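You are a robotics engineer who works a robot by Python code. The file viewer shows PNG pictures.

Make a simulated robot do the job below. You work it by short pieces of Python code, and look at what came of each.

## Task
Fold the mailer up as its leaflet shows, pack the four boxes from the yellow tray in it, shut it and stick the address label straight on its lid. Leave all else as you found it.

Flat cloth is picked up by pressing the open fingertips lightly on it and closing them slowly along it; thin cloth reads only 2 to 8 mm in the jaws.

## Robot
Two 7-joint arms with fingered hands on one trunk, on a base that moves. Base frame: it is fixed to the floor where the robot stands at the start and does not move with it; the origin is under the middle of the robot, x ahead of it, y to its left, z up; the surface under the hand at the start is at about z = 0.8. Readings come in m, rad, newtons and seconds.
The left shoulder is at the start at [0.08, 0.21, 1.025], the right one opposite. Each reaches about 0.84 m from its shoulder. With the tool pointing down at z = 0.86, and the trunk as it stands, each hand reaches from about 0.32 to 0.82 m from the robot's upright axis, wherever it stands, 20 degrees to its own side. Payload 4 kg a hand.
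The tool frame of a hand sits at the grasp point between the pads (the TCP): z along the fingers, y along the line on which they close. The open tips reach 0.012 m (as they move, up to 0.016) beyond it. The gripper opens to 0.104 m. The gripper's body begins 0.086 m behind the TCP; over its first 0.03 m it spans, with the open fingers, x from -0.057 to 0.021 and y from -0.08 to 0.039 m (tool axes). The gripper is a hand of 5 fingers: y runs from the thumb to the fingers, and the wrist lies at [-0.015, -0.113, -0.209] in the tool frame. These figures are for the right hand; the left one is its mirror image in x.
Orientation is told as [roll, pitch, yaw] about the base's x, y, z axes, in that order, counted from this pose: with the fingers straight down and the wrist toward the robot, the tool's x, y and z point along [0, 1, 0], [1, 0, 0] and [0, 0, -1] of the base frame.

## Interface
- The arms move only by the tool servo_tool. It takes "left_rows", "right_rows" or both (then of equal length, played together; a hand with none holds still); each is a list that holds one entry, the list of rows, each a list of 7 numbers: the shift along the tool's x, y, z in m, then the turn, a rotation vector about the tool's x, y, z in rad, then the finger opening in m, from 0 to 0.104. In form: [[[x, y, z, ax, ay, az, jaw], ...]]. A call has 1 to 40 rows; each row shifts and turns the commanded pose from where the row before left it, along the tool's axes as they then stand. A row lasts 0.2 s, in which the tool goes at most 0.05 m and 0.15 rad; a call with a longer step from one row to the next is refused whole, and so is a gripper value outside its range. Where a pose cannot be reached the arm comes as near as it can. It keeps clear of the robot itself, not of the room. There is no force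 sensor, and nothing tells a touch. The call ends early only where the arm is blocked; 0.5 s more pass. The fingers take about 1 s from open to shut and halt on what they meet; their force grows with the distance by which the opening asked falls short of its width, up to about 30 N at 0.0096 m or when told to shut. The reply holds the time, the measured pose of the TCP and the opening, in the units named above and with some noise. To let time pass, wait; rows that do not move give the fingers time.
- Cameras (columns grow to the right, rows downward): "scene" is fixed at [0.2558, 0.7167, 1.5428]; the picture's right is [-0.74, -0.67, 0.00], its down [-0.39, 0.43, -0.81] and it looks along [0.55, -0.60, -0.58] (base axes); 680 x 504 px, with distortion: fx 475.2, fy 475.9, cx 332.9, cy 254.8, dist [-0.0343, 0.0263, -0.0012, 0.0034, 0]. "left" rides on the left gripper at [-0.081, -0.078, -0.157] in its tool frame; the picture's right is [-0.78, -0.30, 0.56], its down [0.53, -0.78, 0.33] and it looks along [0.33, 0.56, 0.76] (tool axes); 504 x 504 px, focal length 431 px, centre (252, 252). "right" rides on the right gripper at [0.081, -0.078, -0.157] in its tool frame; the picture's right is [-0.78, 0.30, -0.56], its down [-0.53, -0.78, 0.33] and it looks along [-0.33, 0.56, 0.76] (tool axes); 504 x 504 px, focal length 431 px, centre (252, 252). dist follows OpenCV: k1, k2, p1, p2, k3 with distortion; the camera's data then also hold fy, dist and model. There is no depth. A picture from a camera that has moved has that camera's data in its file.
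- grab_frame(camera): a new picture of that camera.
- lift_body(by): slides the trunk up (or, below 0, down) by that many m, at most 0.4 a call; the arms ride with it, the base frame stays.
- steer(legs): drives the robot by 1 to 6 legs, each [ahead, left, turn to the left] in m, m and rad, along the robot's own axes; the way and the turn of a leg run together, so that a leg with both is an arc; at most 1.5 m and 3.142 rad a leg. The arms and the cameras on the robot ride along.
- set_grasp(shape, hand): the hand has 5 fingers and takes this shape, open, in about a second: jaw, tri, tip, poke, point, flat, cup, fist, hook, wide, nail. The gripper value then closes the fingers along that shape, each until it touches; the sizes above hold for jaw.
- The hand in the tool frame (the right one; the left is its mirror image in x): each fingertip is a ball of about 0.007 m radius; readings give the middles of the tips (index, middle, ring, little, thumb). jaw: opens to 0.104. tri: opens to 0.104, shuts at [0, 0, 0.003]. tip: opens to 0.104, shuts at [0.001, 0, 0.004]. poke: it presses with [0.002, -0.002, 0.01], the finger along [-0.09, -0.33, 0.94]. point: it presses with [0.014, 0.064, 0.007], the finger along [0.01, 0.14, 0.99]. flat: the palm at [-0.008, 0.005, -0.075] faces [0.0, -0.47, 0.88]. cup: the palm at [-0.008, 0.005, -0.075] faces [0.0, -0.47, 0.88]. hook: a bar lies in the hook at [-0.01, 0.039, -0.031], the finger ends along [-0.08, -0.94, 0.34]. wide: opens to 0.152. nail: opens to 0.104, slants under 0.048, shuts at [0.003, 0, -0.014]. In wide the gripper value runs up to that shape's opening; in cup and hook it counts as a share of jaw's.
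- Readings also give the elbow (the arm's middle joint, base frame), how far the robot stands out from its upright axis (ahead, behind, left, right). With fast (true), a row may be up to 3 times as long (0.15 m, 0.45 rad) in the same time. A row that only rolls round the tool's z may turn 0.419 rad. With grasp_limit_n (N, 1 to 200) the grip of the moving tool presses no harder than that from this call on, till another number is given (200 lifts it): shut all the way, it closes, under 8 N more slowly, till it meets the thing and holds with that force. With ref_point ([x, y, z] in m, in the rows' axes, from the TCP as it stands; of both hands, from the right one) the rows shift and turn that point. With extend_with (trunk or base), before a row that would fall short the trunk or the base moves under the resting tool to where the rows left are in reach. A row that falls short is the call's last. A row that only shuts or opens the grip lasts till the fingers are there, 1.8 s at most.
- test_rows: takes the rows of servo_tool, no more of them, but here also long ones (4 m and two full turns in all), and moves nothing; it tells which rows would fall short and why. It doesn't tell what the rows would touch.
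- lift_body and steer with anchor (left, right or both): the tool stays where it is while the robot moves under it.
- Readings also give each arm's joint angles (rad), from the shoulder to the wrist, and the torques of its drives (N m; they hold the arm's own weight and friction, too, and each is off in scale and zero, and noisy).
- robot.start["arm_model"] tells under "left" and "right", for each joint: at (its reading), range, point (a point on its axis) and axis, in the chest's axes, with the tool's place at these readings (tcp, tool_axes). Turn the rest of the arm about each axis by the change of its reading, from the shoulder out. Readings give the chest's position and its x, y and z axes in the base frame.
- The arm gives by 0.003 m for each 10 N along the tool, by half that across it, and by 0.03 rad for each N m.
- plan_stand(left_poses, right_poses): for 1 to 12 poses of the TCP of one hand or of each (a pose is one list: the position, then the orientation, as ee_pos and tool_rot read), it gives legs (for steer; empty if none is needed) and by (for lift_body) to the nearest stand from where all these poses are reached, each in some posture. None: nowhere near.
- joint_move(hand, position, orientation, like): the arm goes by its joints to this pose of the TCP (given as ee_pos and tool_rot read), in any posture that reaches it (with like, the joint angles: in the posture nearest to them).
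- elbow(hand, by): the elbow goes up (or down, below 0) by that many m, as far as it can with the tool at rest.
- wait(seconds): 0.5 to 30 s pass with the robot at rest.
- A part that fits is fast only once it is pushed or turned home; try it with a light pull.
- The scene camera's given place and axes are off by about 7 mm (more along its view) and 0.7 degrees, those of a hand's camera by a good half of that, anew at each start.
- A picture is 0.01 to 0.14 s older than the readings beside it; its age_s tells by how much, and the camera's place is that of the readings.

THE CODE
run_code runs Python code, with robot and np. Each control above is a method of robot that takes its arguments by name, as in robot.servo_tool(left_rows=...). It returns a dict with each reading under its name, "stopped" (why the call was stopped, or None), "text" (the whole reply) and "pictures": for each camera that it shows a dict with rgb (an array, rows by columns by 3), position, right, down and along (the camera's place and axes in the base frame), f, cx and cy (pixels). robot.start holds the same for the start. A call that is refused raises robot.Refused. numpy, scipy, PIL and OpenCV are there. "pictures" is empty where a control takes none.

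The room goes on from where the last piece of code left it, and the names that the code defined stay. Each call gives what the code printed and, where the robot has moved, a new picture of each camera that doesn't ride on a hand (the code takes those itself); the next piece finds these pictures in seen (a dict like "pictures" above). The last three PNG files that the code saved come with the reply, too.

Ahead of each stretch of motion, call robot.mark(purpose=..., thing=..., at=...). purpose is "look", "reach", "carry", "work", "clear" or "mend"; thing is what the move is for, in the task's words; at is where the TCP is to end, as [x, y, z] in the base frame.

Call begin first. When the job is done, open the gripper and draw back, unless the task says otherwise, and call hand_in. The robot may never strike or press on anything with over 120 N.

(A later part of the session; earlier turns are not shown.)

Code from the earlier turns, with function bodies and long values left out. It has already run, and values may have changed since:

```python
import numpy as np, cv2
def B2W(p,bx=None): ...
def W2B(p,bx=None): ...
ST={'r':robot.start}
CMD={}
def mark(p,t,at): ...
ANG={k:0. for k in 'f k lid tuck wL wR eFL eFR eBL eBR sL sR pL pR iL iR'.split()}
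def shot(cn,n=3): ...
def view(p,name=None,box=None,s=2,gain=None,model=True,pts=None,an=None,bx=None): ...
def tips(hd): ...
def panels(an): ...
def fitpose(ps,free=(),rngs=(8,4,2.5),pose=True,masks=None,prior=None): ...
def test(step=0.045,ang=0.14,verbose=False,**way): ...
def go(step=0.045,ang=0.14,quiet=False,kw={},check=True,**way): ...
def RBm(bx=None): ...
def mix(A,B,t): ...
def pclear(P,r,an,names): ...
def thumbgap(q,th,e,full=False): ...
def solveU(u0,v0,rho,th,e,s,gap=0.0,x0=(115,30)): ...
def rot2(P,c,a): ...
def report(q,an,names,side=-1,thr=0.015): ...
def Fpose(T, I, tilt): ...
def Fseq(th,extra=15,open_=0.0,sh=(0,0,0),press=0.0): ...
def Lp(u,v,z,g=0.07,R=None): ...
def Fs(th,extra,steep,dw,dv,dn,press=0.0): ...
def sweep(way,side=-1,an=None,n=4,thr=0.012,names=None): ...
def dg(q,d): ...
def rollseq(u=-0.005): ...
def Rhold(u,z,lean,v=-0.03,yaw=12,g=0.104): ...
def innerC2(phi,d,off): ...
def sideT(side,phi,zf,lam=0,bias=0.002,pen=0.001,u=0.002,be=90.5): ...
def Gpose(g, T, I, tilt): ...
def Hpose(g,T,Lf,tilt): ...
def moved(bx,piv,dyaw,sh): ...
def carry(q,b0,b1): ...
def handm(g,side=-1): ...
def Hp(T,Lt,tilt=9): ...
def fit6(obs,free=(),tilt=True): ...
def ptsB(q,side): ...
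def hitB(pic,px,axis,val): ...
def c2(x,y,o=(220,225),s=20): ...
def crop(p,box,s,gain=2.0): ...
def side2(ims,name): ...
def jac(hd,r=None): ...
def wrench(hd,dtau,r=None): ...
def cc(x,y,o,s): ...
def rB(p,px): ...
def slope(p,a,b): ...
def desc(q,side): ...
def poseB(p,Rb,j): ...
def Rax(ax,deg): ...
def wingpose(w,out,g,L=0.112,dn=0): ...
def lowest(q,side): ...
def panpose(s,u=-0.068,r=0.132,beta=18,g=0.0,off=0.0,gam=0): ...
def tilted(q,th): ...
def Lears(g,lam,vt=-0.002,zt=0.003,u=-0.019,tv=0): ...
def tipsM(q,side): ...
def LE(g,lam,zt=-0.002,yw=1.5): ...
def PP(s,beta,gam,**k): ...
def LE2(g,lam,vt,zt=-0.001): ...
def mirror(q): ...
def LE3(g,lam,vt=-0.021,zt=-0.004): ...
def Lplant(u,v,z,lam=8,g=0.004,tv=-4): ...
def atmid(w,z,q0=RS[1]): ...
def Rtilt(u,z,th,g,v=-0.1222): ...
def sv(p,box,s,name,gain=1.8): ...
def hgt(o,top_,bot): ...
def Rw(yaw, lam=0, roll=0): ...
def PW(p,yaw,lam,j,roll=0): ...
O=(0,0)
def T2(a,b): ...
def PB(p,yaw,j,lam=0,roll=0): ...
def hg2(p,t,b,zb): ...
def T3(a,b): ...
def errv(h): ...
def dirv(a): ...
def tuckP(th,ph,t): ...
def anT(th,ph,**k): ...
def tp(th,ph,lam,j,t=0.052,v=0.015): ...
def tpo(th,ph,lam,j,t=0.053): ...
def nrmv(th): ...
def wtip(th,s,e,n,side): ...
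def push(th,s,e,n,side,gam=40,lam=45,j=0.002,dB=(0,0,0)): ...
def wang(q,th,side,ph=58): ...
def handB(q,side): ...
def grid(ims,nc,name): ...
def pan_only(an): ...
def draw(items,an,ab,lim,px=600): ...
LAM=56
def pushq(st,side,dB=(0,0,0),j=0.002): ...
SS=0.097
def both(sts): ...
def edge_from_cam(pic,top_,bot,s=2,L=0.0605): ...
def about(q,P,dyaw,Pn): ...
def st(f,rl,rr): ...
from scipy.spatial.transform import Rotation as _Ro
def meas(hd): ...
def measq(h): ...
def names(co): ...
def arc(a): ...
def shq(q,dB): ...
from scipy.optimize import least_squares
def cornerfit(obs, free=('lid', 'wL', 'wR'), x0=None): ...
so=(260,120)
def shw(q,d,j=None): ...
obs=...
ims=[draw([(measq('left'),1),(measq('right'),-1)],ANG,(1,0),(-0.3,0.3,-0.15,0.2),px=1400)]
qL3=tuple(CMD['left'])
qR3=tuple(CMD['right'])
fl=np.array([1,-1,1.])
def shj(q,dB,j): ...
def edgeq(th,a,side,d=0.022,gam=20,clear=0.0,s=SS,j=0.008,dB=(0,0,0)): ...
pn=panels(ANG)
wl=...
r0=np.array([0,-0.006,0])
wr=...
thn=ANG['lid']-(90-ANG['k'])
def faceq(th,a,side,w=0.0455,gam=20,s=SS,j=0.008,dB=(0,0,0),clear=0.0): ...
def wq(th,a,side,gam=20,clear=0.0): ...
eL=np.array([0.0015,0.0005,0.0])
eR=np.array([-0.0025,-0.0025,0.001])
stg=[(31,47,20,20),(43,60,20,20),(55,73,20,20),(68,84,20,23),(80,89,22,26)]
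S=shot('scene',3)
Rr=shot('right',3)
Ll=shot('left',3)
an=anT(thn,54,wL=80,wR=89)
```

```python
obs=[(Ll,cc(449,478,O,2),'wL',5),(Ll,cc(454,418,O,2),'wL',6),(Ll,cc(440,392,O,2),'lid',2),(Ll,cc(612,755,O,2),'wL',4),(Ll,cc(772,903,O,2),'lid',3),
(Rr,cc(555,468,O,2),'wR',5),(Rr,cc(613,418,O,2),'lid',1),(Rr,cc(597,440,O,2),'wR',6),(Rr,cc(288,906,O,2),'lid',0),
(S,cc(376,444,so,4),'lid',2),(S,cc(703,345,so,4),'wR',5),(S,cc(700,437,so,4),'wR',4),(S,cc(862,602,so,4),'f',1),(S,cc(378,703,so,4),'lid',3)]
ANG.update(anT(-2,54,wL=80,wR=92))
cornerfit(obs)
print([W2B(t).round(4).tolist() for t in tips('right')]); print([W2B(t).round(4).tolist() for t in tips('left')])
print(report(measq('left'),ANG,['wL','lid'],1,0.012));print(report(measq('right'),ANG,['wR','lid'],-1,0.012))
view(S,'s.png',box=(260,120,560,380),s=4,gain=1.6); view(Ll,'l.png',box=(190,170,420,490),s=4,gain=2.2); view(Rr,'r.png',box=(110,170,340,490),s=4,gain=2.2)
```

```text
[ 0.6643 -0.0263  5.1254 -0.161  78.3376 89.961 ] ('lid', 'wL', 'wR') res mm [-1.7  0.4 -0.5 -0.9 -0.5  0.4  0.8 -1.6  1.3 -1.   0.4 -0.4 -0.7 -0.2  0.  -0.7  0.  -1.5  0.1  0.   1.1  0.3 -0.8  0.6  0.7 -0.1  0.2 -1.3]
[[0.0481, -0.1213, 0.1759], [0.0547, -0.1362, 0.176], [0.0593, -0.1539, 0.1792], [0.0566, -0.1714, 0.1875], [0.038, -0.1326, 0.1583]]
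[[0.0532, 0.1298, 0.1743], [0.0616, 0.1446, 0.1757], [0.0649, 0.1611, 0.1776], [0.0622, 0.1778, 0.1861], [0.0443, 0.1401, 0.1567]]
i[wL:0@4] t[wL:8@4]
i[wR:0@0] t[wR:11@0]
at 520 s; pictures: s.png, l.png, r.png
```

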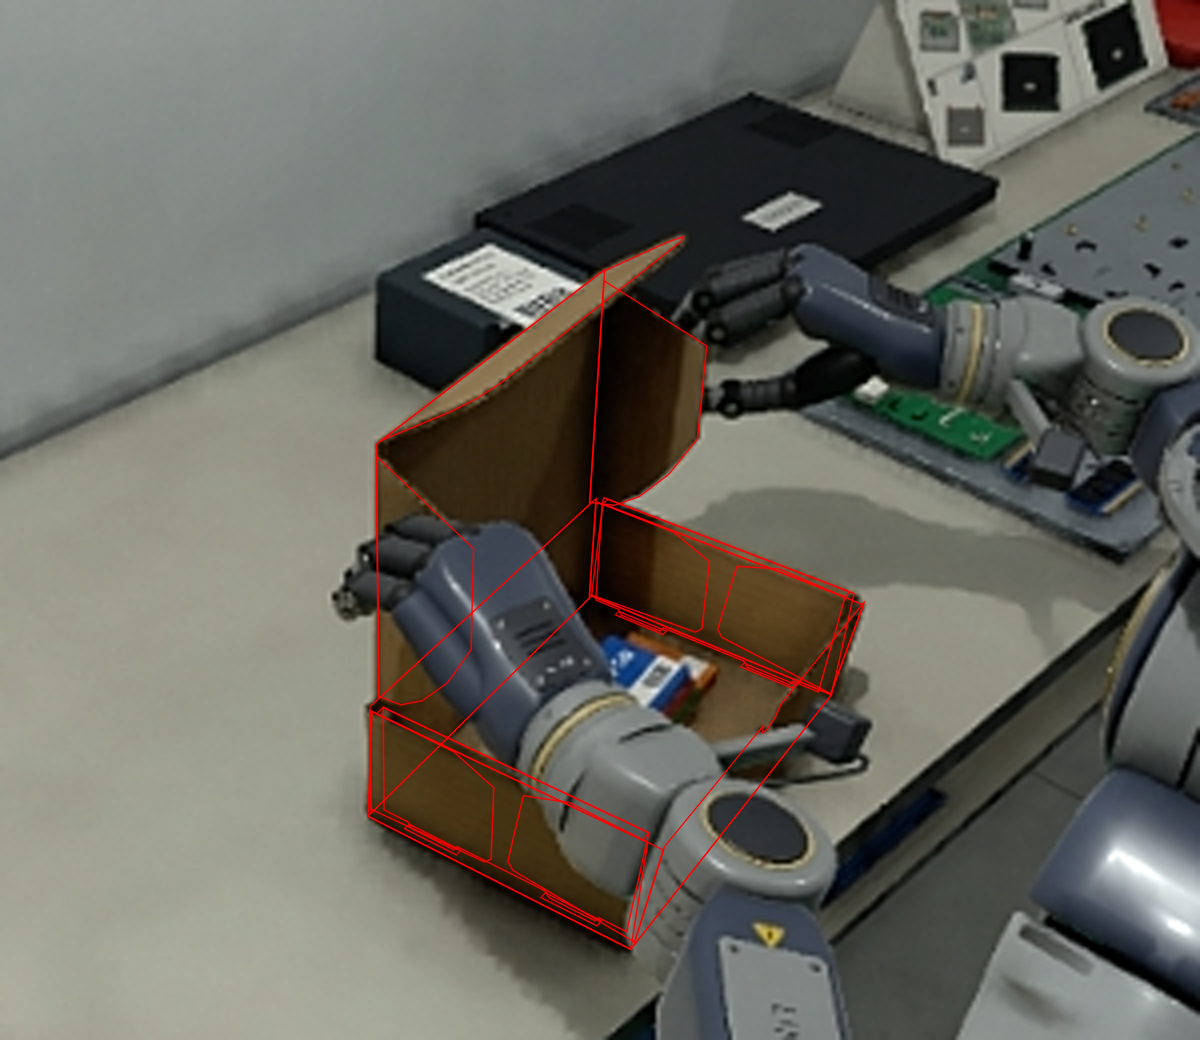

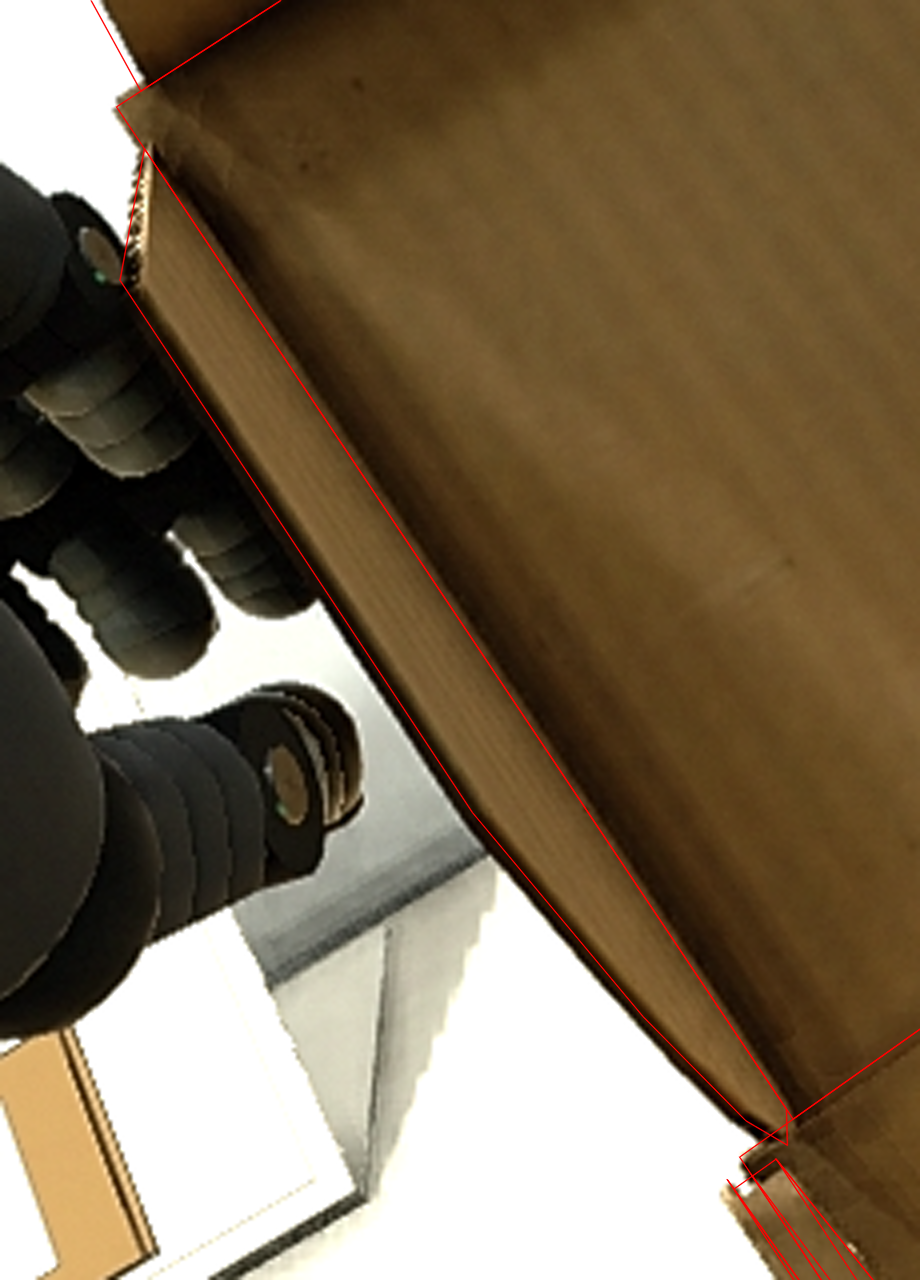

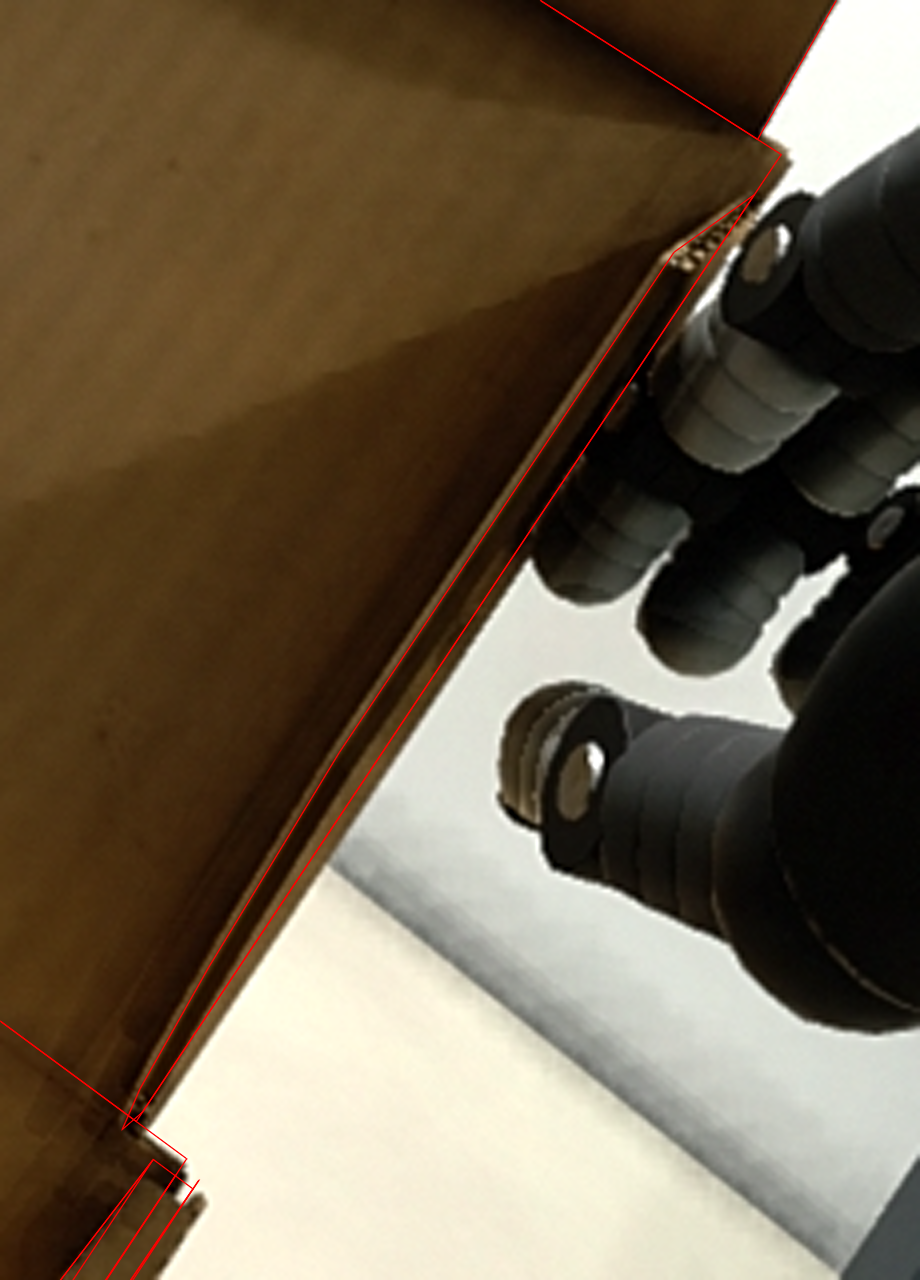

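```python
pn=panels(ANG); H=(np.array(pn['lid'][0])+np.array(pn['lid'][3]))/2
thn=ANG['lid']-(90-ANG['k'])
IT={h:np.array(ST['r'][h+'_fingertips'][0]) for h in ('left','right')}
ER={h:errv(h) for h in ('left','right')}
SN={}
for h in ('left','right'):
    t_=W2B(tips(h)[0])-H; SN[h]=(t_@dirv(thn),t_@nrmv(thn),abs(t_[1])-0.1145)
print(thn,SN,ER)
def tipq(h,th,e,gam=30,dn=0.0,lam=LAM,ds=0.0):
    side=1 if h=='left' else -1
    Rw_=RBm()@Rw(-side*gam,lam)
    return (B2W(wtip(th,SN[h][0]+ds,e,SN[h][1]+dn,side))-Rw_@IT[h]-ER[h],Rw_,0.008)
wl=[tipq('left',thn,0.009,26,0.002),tipq('left',thn+1,0.002,30,0.003),tipq('left',7,0.002,30,0.003),tipq('left',15,0.002,30,0.003)]
wr=[tipq('right',thn,0.0045,28,0.0003),tipq('right',thn+1,0.0018,30,0.0005),tipq('right',7,0.0018,30,0.0005),tipq('right',15,0.0018,30,0.0005)]
test(left=wl+[tipq('left',t,0.002,32,0.003) for t in (30,48)],right=wr+[tipq('right',t,0.002,32,0.0005) for t in (30,48)],verbose=True)
print(report(tipq('left',48,0.002,32,0.003),anT(48,54,wL=97,wR=97),['sL','pL','iL','tuck','lid','wL'],1,0.015),lowest(tipq('left',48,0.002,32,0.003),1))
mark('work','shut the lid: wings inside the side walls',tipq('left',48,0.002,32,0.003)[0])
go(left=wl,right=wr,step=0.008)
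S=shot('scene',3); Rr=shot('right',3); Ll=shot('left',3)
an=anT(15,54,wL=97,wR=97)
view(S,'s.png',box=(260,120,560,380),s=4,gain=1.6,an=an); view(Ll,'l.png',s=2,gain=1.8,an=an); view(Rr,'r.png',s=2,gain=1.8,an=an)
print([W2B(tips(h)[0]).round(4).tolist() for h in ('left','right')])
```

```text
-2.727458681336315 {'left': (np.float64(0.09709322365213456), np.float64(0.03655386293612519), np.float64(0.015293933416321001)), 'right': (np.float64(0.09838529884112301), np.float64(0.041763879178954876), np.float64(0.006791042154244753))} {'left': array([ 0.0027, -0.0001, -0.0013]), 'right': array([-0.0036, -0.0008,  0.0003])}
6 rows: left hand would fall short: row 6 (row 6: joint 3 at its end (1 is at the shoulder); short by 0.013 m and 0.0 rad; another posture of the arm reaches the last pose; with extend_with the robot looks for a place from which the rows are in reach)
i[lid:14@8 wL:-1@0] m[wL:12@0] t[sL:12@0 pL:12@0 iL:14@0 wL:14@0] {'i': 108, 'm': 108, 'r': 110, 'l': 118, 't': 90, 'palm': 120, 'wrist': 116, 'cam': 141}
left B [0.0189 0.1254 0.154 ] err mm [ 3.4 -0.5 -0.7] rot [-0.2 -0.   0. ] gap 0.0069 q [ 1.57  0.9  -2.4   2.06 -1.4  -0.64  2.03]
right B [ 0.0127 -0.1267  0.1541] err mm [-4.4 -0.6  1.2] rot [-0.2  0.1 -0.3] gap 0.0068 q [ 0.92 -0.02 -0.59  1.78  1.5  -1.04 -1.38]
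t 521.5 stopped None base [0.1989, 0.0217, -0.102] chest [0.2028, 0.0269, 1.2031]
[[0.0239, 0.1157, 0.1606], [0.0188, -0.1164, 0.1606]]
at 522 s; pictures: scene, s.png, l.png, r.png
```

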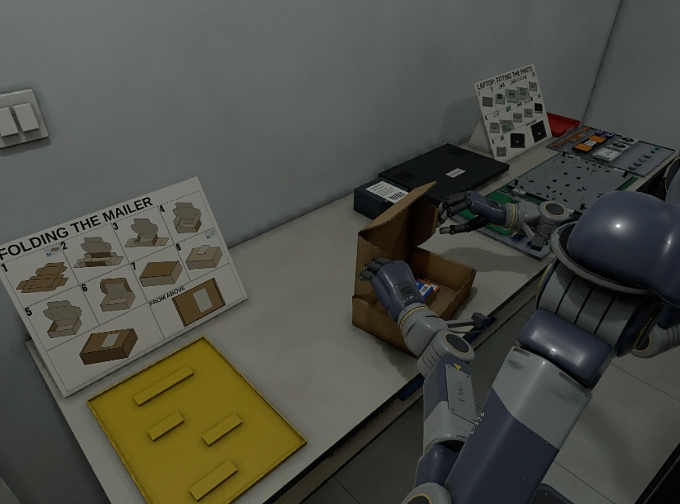

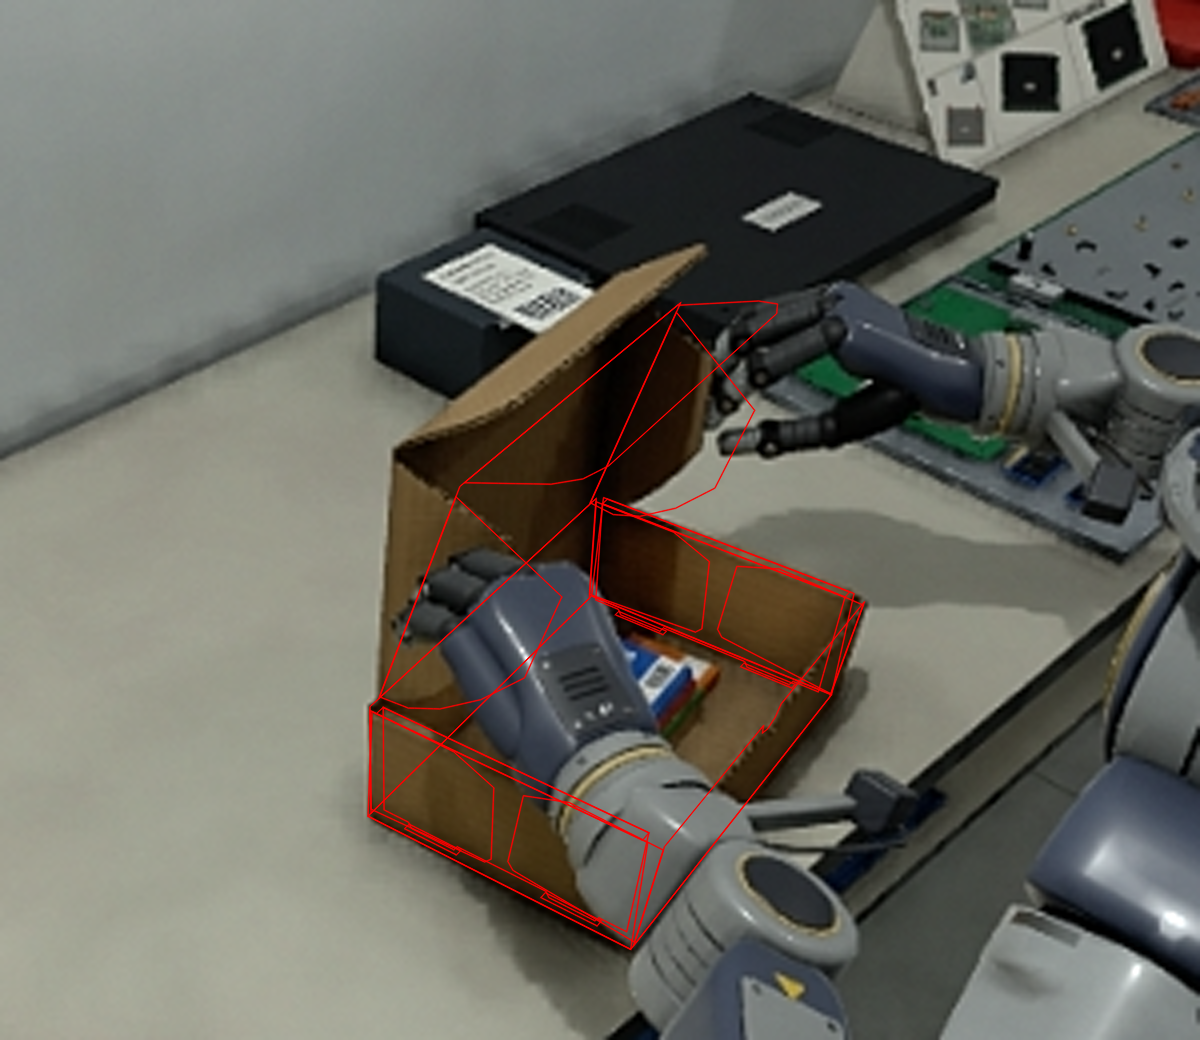

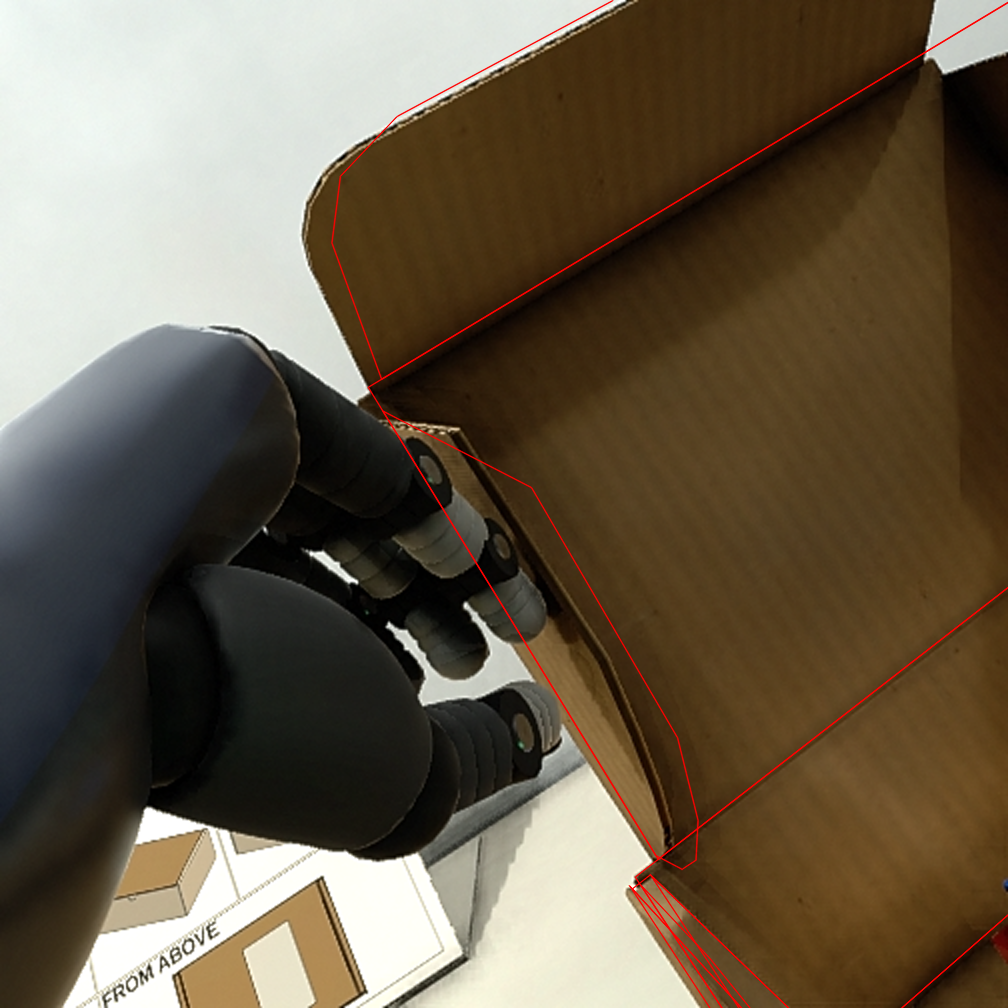

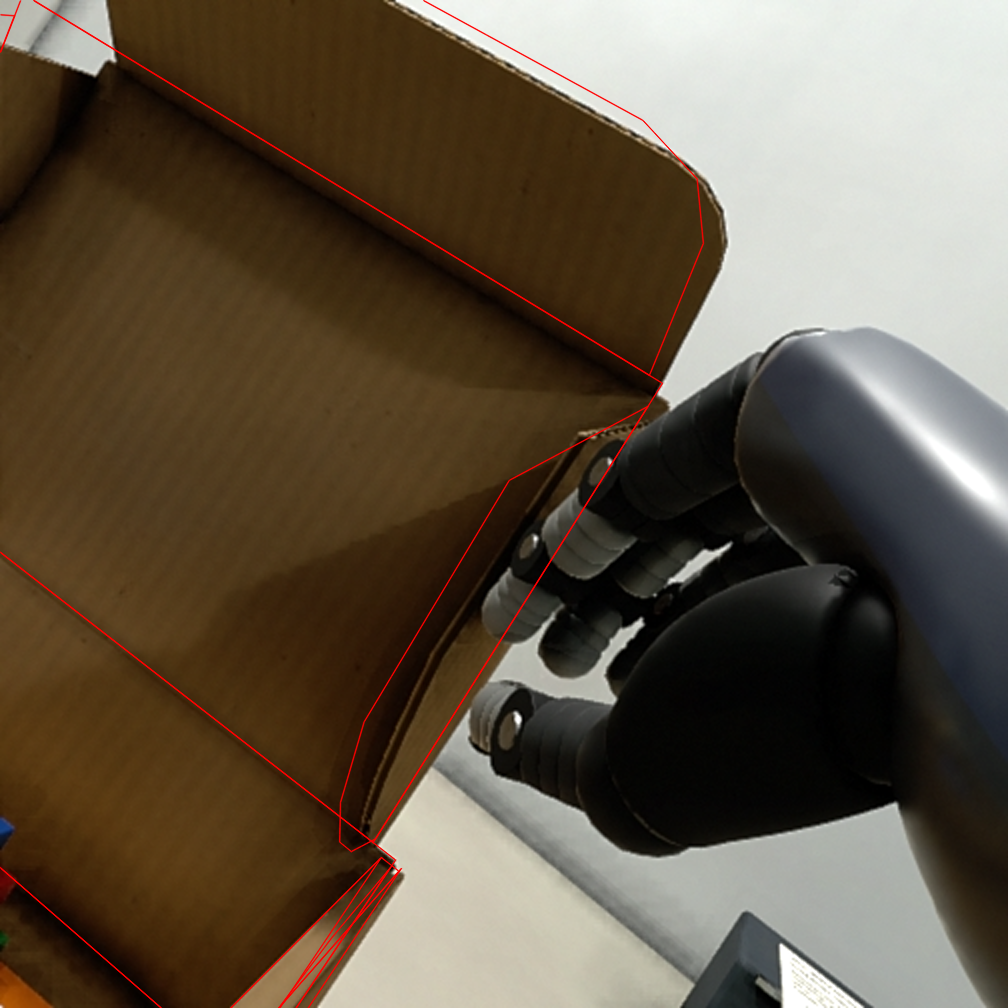

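```python
Ll=shot('left',8); Rr=shot('right',8); S=shot('scene',8)
sv(Ll,(290,380,380,470),12,'l.png',3.0); sv(Rr,(140,380,230,470),12,'r.png',3.0)
sv(S,(335,275,385,315),20,'s.png',2.2)
```

```text
at 522 s; pictures: l.png, r.png, s.png
```

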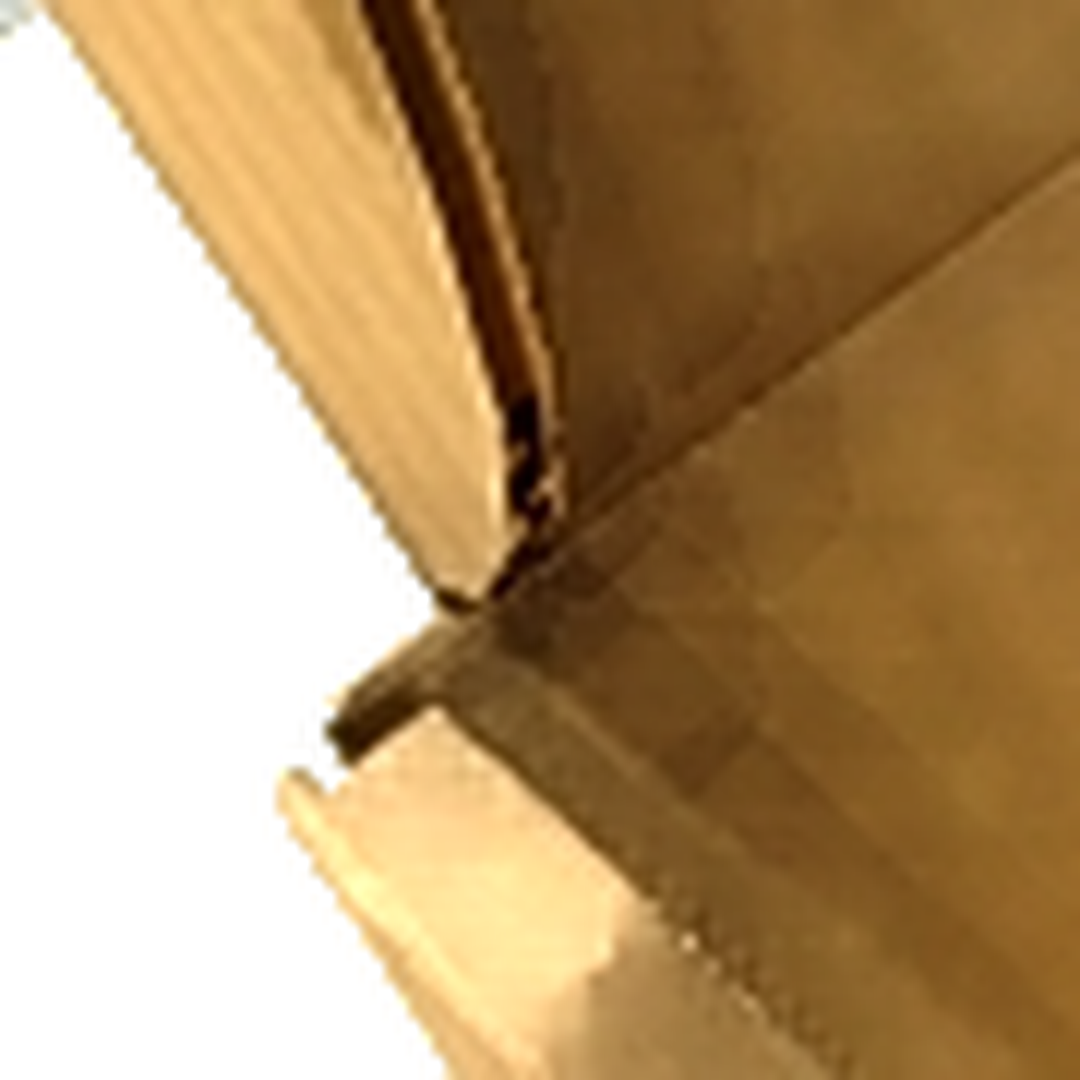

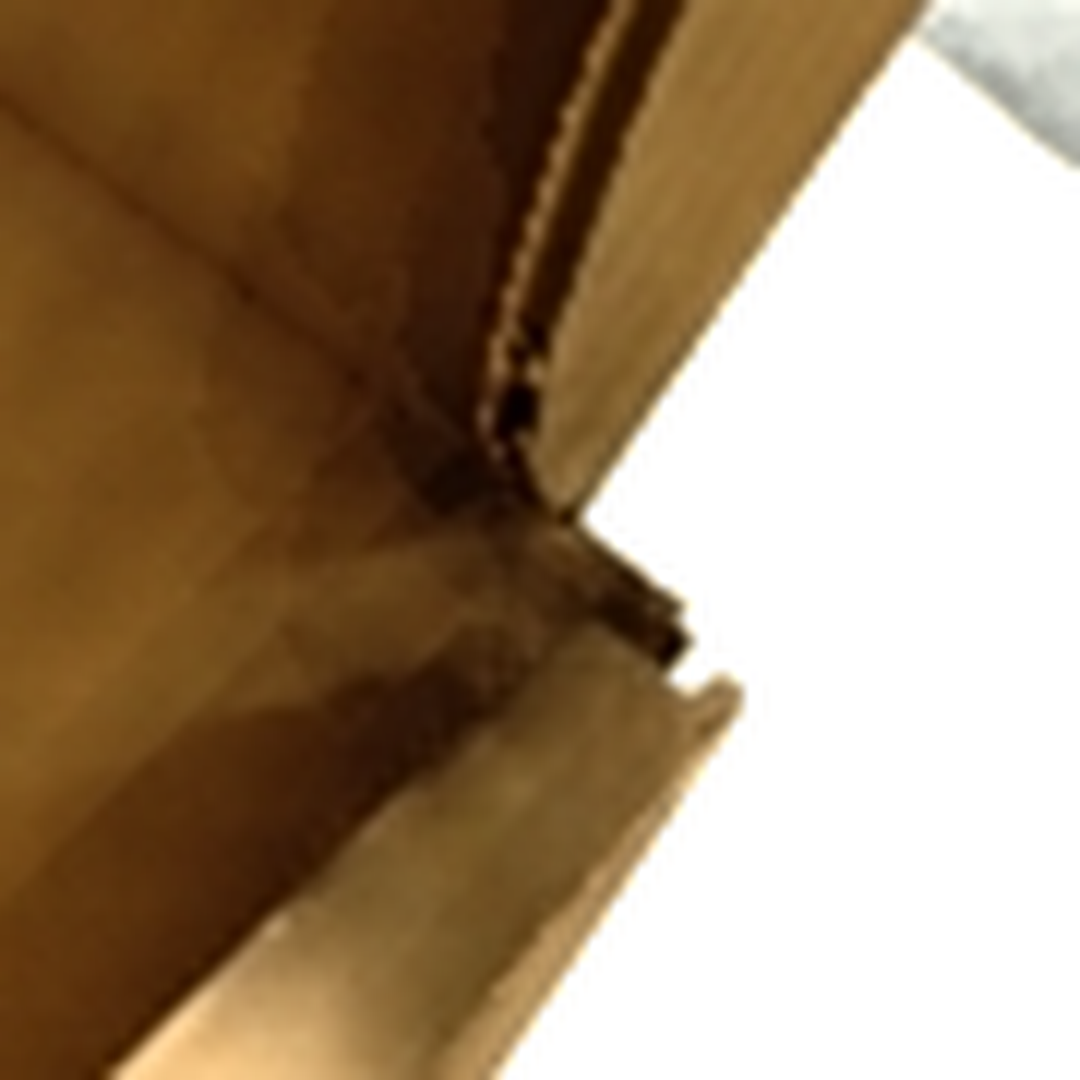

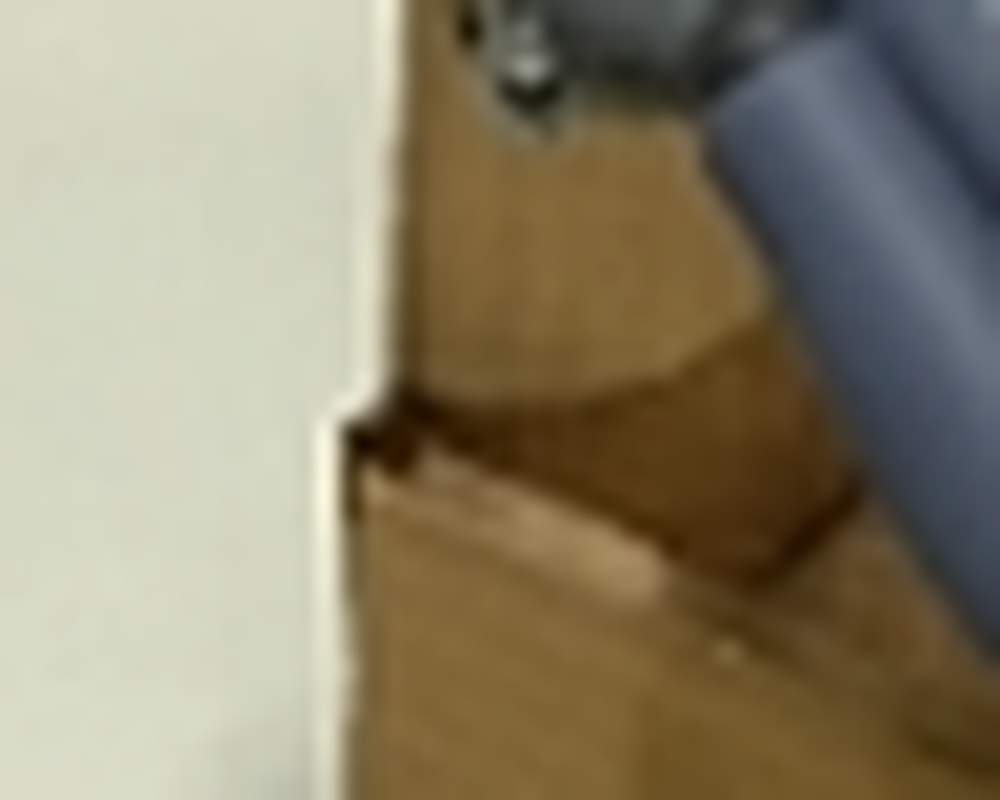

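```python
obs=[(Ll,cc(460,430,O,2),'wL',5),(Ll,cc(360,402,O,2),'lid',2),(Ll,cc(608,660,O,2),'wL',4),(Ll,cc(660,860,O,2),'lid',3),(Ll,cc(935,62,O,2),'lid',1),
(Rr,cc(578,436,O,2),'wR',5),(Rr,cc(667,402,O,2),'lid',1),(Rr,cc(432,657,O,2),'wR',4),(Rr,cc(374,845,O,2),'lid',0),(Rr,cc(106,62,O,2),'lid',2),
(S,cc(394,452,so,4),'lid',2),(S,cc(866,603,so,4),'f',1),(S,cc(378,703,so,4),'lid',3)]
ANG.update(anT(1,54,wL=95,wR=95))
cornerfit(obs)
thn=ANG['lid']-(90-ANG['k']); print(thn, np.round(ST['r']['left_fingertips'][0],4),np.round(ST['r']['right_fingertips'][0],4))
for h in ('left','right'):
    t_=W2B(tips(h)[0])-H; print(h,np.round([t_@dirv(thn),t_@nrmv(thn),abs(t_[1])-0.1145],4))
def two(Pt,Pi,side,zh):
    # thumb and index tip centres (B frame) -> hand pose
    D=Pi-Pt; Ld=np.linalg.norm(D); g_=np.sqrt(Ld**2-0.006**2-0.002**2)-0.015
    Dt=np.array([-side*0.006,g_+0.015,0.002])
    def fr(a,b):
        a=a/np.linalg.norm(a); b=b-a*(a@b); b/=np.linalg.norm(b); return np.c_[a,b,np.cross(a,b)]
    zh=np.array(zh,float)*np.array([1,-side,1])
    Rb=fr(D,zh)@fr(Dt,np.array([0,0,1.])).T
    return poseB(Pt-Rb@np.array([0,-g_/2-0.008,0.0025]),Rb,float(g_))
def cq(th,a,side,si=0.148,ni=-0.0085,w=0.046,st_=0.10,clear=0.0,zh=(0.3,0.8,-0.5),de=0.017,dB=(0,0,0)):
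    a_=np.radians(a); r_=0.0075+clear; e_=w*np.cos(a_)+r_*np.sin(a_); n_=w*np.sin(a_)-r_*np.cos(a_)
    dB=np.array(dB,float)
    return two(wtip(th,st_,e_,n_,side)+dB,wtip(th,si,e_-de,ni,side)+dB,side,zh)
CS=[(0,50,0.146,-0.032,0.05,0.10),(0,72,0.146,-0.022,0.048,0.10),(0,95,0.146,-0.016,0.046,0.10),(0,95,0.146,-0.0085,0.046,0.10),(15,95,0.137,-0.0085,0.046,0.10),(32,95,0.125,-0.0085,0.045,0.10),(48,95,0.112,-0.0085,0.044,0.10)]
for th_,a_,si,ni,w_,s_ in CS:
    q_=cq(th_,a_,-1,si,ni,w_,s_)
    print((th_,a_),'g',round(q_[2],3),'z',(RBm().T@q_[1][:,2]).round(2),'y',(RBm().T@q_[1][:,1]).round(2),report(q_,anT(th_,54,wR=a_,wL=a_),['wR','lid','tuck','pR','sR'],-1,0.012),lowest(q_,-1)['wrist'])
```

```text
[ 0.6641 -0.0264  4.8677  3.8362 96.826  95.2645] ('lid', 'wL', 'wR') res mm [ 0.   0.5  0.6  1.   0.5  0.2 -0.3 -0.6 -0.9 -1.   0.9 -1.2  0.3 -0.1  0.3 -0.7 -0.1 -0.3  0.5 -1.3  0.3 -0.3 -0.2 -0.1  0.2 -1.4]
1.2697418222351002 [-0.006   0.0106  0.0039] [0.0059 0.0113 0.005 ]
left [0.0864 0.0597 0.0013]
right [0.0864 0.0637 0.0018]
(0, 50) g 0.067 z [ 0.22  0.79 -0.57] y [0.83 0.15 0.53] t[wR:-1@0] 208
(0, 72) g 0.066 z [ 0.22  0.79 -0.57] y [0.83 0.15 0.53] t[wR:-2@0] 208
(0, 95) g 0.064 z [ 0.23  0.79 -0.56] y [0.82 0.15 0.55] i[wR:11@4 lid:9@5 tuck:10@5] t[wR:-3@0] 205
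(0, 95) g 0.058 z [ 0.25  0.8  -0.55] y [0.79 0.16 0.59] i[wR:5@4 lid:2@5 tuck:3@4] t[wR:-3@0] 198
(15, 95) g 0.053 z [ 0.31  0.81 -0.5 ] y [0.69 0.18 0.7 ] i[wR:4@5 lid:2@0 tuck:6@5] m[lid:11@0] t[wR:-3@0] 163
(32, 95) g 0.047 z [ 0.33  0.82 -0.46] y [0.59 0.2  0.78] i[wR:8@3 lid:2@0] m[wR:10@0 lid:8@0] t[wR:-3@0] 123
(48, 95) g 0.042 z [ 0.34  0.83 -0.44] y [0.54 0.22 0.81] i[wR:9@2 lid:1@0] m[wR:7@0 lid:5@0] r[wR:10@0 lid:10@0] t[wR:-3@0] 89
at 522 s; pictures: none, as the robot has not moved
```

```python
def cq2(th,a,side,si,ni,w,st_=0.10,clear=0.0,dB=(0,0,0)): return cq(th,a,side,si,ni,w,st_,clear=0.002+clear,de=0.019,dB=dB)
eL=np.array([0.002,0.0,-0.001]); eR=np.array([-0.003,-0.001,0.001])
def relq(side,th,a,w,clear=0.0,gam=30,s=0.088): return faceq(th,a,side,w=w,gam=gam,s=s,dB=-(eL if side==1 else eR),clear=clear-0.0008)
def relway(side): return [relq(side,0.5,80,0.058,s=0.087),relq(side,-0.5,65,0.054,gam=32),relq(side,-1.5,51,0.05,gam=36,s=0.09),relq(side,-2,50,0.048,0.012,gam=42,s=0.094)]
def preq(side): return cq2(-2,50,side,0.146,-0.036,0.048,clear=0.01,dB=-(eL if side==1 else eR))
an=anT(-2,54,wL=51,wR=51)
for side in (1,-1):
    print([wang(q_,t_,side,54)[0] for q_,t_ in zip(relway(side),(0.5,-0.5,-1.5,-2))])
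    sweep([relway(side)[-1],preq(side)],side,an=an,thr=0.008,n=6)
rest=lambda side:[cq2(c[0],c[1],side,*c[2:]) for c in CS]
test(left=relway(1)+[preq(1)]+rest(1),right=relway(-1)+[preq(-1)]+rest(-1),verbose=True)
print([j['range'] for j in robot.start['arm_model']['left']['joints']] if 'joints' in robot.start['arm_model']['left'] else robot.start['arm_model']['left'].keys())
```

```text
[np.float64(81.0), np.float64(67.0), np.float64(56.0), np.float64(43.0)]
[np.float64(81.0), np.float64(66.0), np.float64(54.0), np.float64(41.0)]
18 rows: left hand would fall short: row 6, 7, 8, 9, 10 (row 6: joint 7 at its end (1 is at the shoulder); short by 0.003 m and 0.052 rad; another posture of the arm reaches the last pose; with extend_with the robot looks for a place from which the rows are in reach)
dict_keys(['at', 'range', 'point', 'axis', 'slides', 'tcp', 'tool_axes'])
at 522 s; pictures: scene
```

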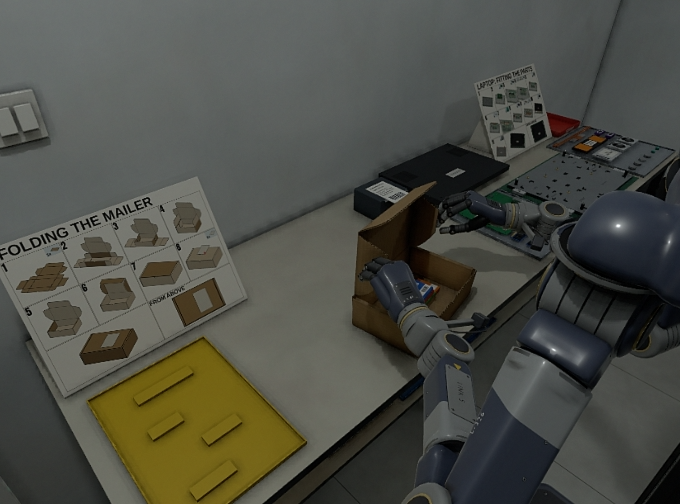

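```python
AM=robot.start['arm_model']
print(np.round(AM['left']['range'],2).tolist(),np.round(AM['right']['range'],2).tolist()); print(ST['r']['left_elbow'],ST['r']['right_elbow'],AM['left']['slides'])
def fk_(h,qv):
    m=AM[h]; R_=np.eye(3); t_=np.zeros(3); pts_=[]
    for i in range(7):
        ax=np.array(m['axis'][i]); pt=np.array(m['point'][i]); Ri=_Ro.from_rotvec(ax/np.linalg.norm(ax)*(qv[i]-m['at'][i])).as_matrix()
        pts_.append(R_@pt+t_); t_=R_@(pt-Ri@pt)+t_; R_=R_@Ri
    Cx=np.array(ST['r']['chest axes']).T; cp=np.array(ST['r']['chest position'])
    return cp+Cx@(R_@np.array(m['tcp'])+t_), Cx@R_@np.array(m['tool_axes']).T, [cp+Cx@p for p in pts_]
for h in ('left','right'):
    p_,R_,P_=fk_(h,ST['r'][h+'_joint angles']); print(p_-meas(h)[0],np.abs(R_-meas(h)[1]).max(),P_[3])
def ik_(h,q,q0,ez=None,wq_=0.0):
    def f(x):
        p_,R_,P_=fk_(h,x); r=list((p_-q[0])*100)+list(_Ro.from_matrix(R_@q[1].T).as_rotvec()*20)
        if ez is not None: r.append((P_[3][2]-ez)*30)
        return np.array(r+list(0.02*(x-q0)))
    s_=least_squares(f,np.array(q0,float)); return s_.x,np.abs(s_.fun[:6]).max()
ql=np.array(ST['r']['left_joint angles']); z0=fk_('left',ql)[2][3][2]
x=ql
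for dz_ in (0,-0.03,-0.06,-0.09,-0.12,-0.15,-0.18):
    x,er=ik_('left',tuple(CMD['left']),x,z0+dz_); y=x
    out=[]
    for q_ in [relway(1)[-1],preq(1),rest(1)[3],rest(1)[-1]]:
        y,er2=ik_('left',q_,y); out.append(y.round(2).tolist())
    print(dz_,x.round(2),round(er,2),fk_('left',x)[2][3].round(2),out[1],out[3])
```

```text
[[-1.87, 1.87], [-1.15, 2.16], [-2.57, 2.57], [0.03, 2.57], [-2.86, 2.86], [-2.01, 2.01], [-3.0, 3.0]] [[-1.87, 1.87], [-1.15, 2.16], [-2.57, 2.57], [0.03, 2.57], [-2.86, 2.86], [-2.01, 2.01], [-3.0, 3.0]]
[0.311, 0.4723, 1.0281] [0.2401, -0.179, 0.9046] [False, False, False, False, False, False, False]
[-0.0023  0.0025  0.0014] 0.0026430897515032914 [0.3136 0.4735 1.0276]
[-0.001  0.     0.001] 0.003571648066379607 [ 0.2376 -0.1756  0.9039]
0 [ 1.56  0.9  -2.4   2.06 -1.38 -0.65  2.01] 0.0 [0.32 0.47 1.03] [1.14, 1.65, -2.23, 1.78, -1.66, -0.51, 3.82] [1.14, 1.32, -2.52, 1.78, -1.85, -0.94, 3.27]
-0.03 [ 1.75  0.77 -2.41  2.06 -1.45 -0.46  1.95] 0.0 [0.27 0.45 1.  ] [1.17, 1.61, -2.19, 1.78, -1.71, -0.46, 3.83] [1.17, 1.3, -2.5, 1.78, -1.89, -0.91, 3.29]
-0.06 [ 2.03  0.62 -2.49  2.06 -1.54 -0.22  1.9 ] 0.0 [0.22 0.4  0.97] [1.19, 1.57, -2.16, 1.78, -1.75, -0.42, 3.85] [1.2, 1.28, -2.48, 1.78, -1.93, -0.87, 3.3]
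-0.09 [ 2.8   0.43 -2.91  2.06 -1.58  0.2   1.69] 0.0 [0.17 0.29 0.94] [3.07, -0.27, -2.6, 1.78, -2.04, 1.28, 2.76] [3.07, 0.21, -2.79, 1.78, -1.38, 1.03, 1.89]
-0.12 [ 3.14  0.4  -3.14  2.06 -1.66  0.34  1.69] 0.13 [0.17 0.24 0.93] [3.32, -0.24, -2.9, 1.78, -1.99, 1.22, 2.79] [3.33, 0.2, -3.0, 1.78, -1.43, 1.09, 1.9]
-0.15 [ 3.15  0.4  -3.14  2.06 -1.68  0.35  1.71] 0.27 [0.17 0.24 0.93] [3.33, -0.24, -2.9, 1.78, -1.99, 1.22, 2.79] [3.34, 0.2, -3.01, 1.78, -1.43, 1.09, 1.9]
-0.18 [ 3.15  0.39 -3.14  2.06 -1.7   0.36  1.73] 0.4 [0.17 0.24 0.93] [3.33, -0.24, -2.91, 1.78, -1.99, 1.22, 2.79] [3.34, 0.2, -3.01, 1.78, -1.43, 1.09, 1.9]
at 522 s; pictures: none, as the robot has not moved
```

```python
x=ql
for dz_ in (0.03,0.06,0.1,0.14,0.18,0.22):
    x,er=ik_('left',tuple(CMD['left']),x,z0+dz_); y=x; out=[]
    for q_ in relway(1)+[mix(relway(1)[-1],preq(1),0.5),preq(1),rest(1)[3],rest(1)[-1]]:
        y,er2=ik_('left',q_,y); out.append(y.round(2).tolist())
    print(dz_,x.round(2),round(er,2),fk_('left',x)[2][3].round(2),out[-3],out[-1])
print('mirror posture')
for q_ in [tuple(CMD['left']),relway(1)[-1],preq(1),rest(1)[-1]]:
    y,er=ik_('left',q_,np.array([0.92,0.3,-0.8,1.78,1.3,-0.8,-1.3])); print(y.round(2),round(er,2),fk_('left',y)[2][3].round(2))
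print('swivel scan at pre pose')
y,_=ik_('left',preq(1),np.array([0.92,0.3,-0.8,1.78,1.3,-0.8,-1.3]))
for ez in np.arange(0.93,1.2,0.03):
    y,er=ik_('left',preq(1),y,ez); print(round(ez,2),y.round(2),round(er,2),fk_('left',y)[2][3].round(2))
```

```text
0.03 [ 1.4   1.02 -2.41  2.06 -1.32 -0.82  2.07] 0.0 [0.36 0.49 1.06] [1.13, 1.66, -2.25, 1.78, -1.64, -0.53, 3.82] [1.13, 1.33, -2.53, 1.78, -1.84, -0.96, 3.27]
0.06 [ 1.26  1.13 -2.44  2.06 -1.26 -0.98  2.12] 0.0 [0.4  0.49 1.09] [1.08, 1.71, -2.31, 1.78, -1.58, -0.6, 3.82] [1.08, 1.36, -2.56, 1.78, -1.78, -1.01, 3.25]
0.1 [ 1.07  1.27 -2.51  2.06 -1.17 -1.19  2.21] 0.0 [0.46 0.48 1.13] [0.99, 1.8, -2.43, 1.78, -1.48, -0.73, 3.82] [0.99, 1.42, -2.63, 1.78, -1.69, -1.12, 3.23]
0.14 [ 0.87  1.4  -2.6   2.06 -1.05 -1.4   2.32] 0.0 [0.51 0.44 1.17] [0.86, 1.89, -2.59, 1.78, -1.38, -0.88, 3.85] [0.86, 1.48, -2.74, 1.78, -1.56, -1.27, 3.23]
0.18 [ 0.61  1.53 -2.75  2.06 -0.89 -1.63  2.48] 0.0 [0.56 0.38 1.21] [0.66, 1.98, -2.83, 1.78, -1.25, -1.08, 3.92] [0.65, 1.55, -2.9, 1.78, -1.39, -1.48, 3.25]
0.22 [ 0.01  1.65 -3.14  2.06 -0.38 -2.    2.98] 0.0 [0.6  0.2  1.25] [0.14, 1.99, -3.43, 1.78, -0.92, -1.5, 4.14] [0.09, 1.56, -3.36, 1.78, -0.88, -1.99, 3.48]
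mirror posture
[ 0.84 -0.52 -0.53  2.06  1.36 -0.71 -1.58] 0.0 [0.17 0.13 0.95]
[ 1.06 -0.12 -0.58  1.88  1.44 -1.04 -1.36] 0.0 [0.26 0.19 0.91]
[ 0.99  0.29 -0.71  1.78  1.29 -1.02 -0.27] 0.0 [0.34 0.29 0.91]
[ 1.   -0.23 -0.52  1.78  1.57 -1.26 -1.23] 0.0 [0.24 0.17 0.91]
swivel scan at pre pose
0.93 [ 1.31  0.46 -1.17  1.78  1.41 -0.83 -0.22] 0.0 [0.33 0.35 0.93]
0.96 [ 1.41  0.64 -1.41  1.78  1.55 -0.64 -0.19] 0.0 [0.33 0.4  0.96]
0.99 [ 1.43  0.79 -1.54  1.78  1.68 -0.49 -0.2 ] 0.0 [0.33 0.44 0.99]
1.02 [ 1.43  0.91 -1.64  1.78  1.83 -0.37 -0.26] 0.0 [0.34 0.46 1.02]
1.05 [ 1.41  1.03 -1.73  1.78  2.06 -0.26 -0.4 ] 0.0 [0.35 0.48 1.05]
1.08 [ 1.38  1.14 -1.81  1.78  2.47 -0.17 -0.73] 0.0 [0.36 0.5  1.08]
1.11 [ 1.35  1.24 -1.88  1.78  3.21 -0.14 -1.39] 0.0 [0.37 0.51 1.11]
1.14 [ 1.32  1.34 -1.95  1.78  3.9  -0.18 -2.  ] 0.0 [0.39 0.51 1.14]
1.17 [ 1.27  1.43 -2.03  1.78  4.26 -0.27 -2.28] 0.0 [0.4  0.51 1.17]
at 522 s; pictures: none, as the robot has not moved
```

```python
def lq(th,a,w=0.042,s=0.099,gam=36,clear=0.0): return faceq(th,a,1,w=w,gam=gam,s=s,dB=-eL,clear=clear-0.0008)
Lrel=[relq(1,0.5,80,0.058,s=0.087),relq(1,-0.5,65,0.054,gam=32),lq(-1.5,53,0.048,0.093,34),lq(-2,51,0.045,0.097,36,0.002),lq(-2,51,0.043,0.099,36,0.002)]
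Rrel=relway(-1)+[preq(-1)]
for gam in (36,42):
    Lrest=[lq(c[0],c[1],gam=gam) for c in CS]
    test(left=Lrel+Lrest,right=Rrel+rest(-1),verbose=True)
print([wang(q_,c[0],1,54) for q_,c in zip(Lrest[:3],CS)])
print(report(Lrest[-1],anT(48,54,wL=95,wR=95),['sL','pL','iL','tuck','lid','wL'],1,0.015))
```

```text
18 rows: left hand would fall short: row 18 (row 18: joint 3 at its end (1 is at the shoulder); short by 0.004 m and 0.0 rad; another posture of the arm reaches the last pose; with extend_with the robot looks for a place from which the rows are in reach)
18 rows: every row is in reach
[(np.float64(54.0), 'i[wL:1@4]'), (np.float64(74.0), 'i[wL:1@0]'), (np.float64(96.0), 'i[wL:1@0]')]
i[wL:0@0] m[wL:11@0] t[sL:10@0 pL:10@0 iL:13@0]
at 522 s; pictures: scene
```

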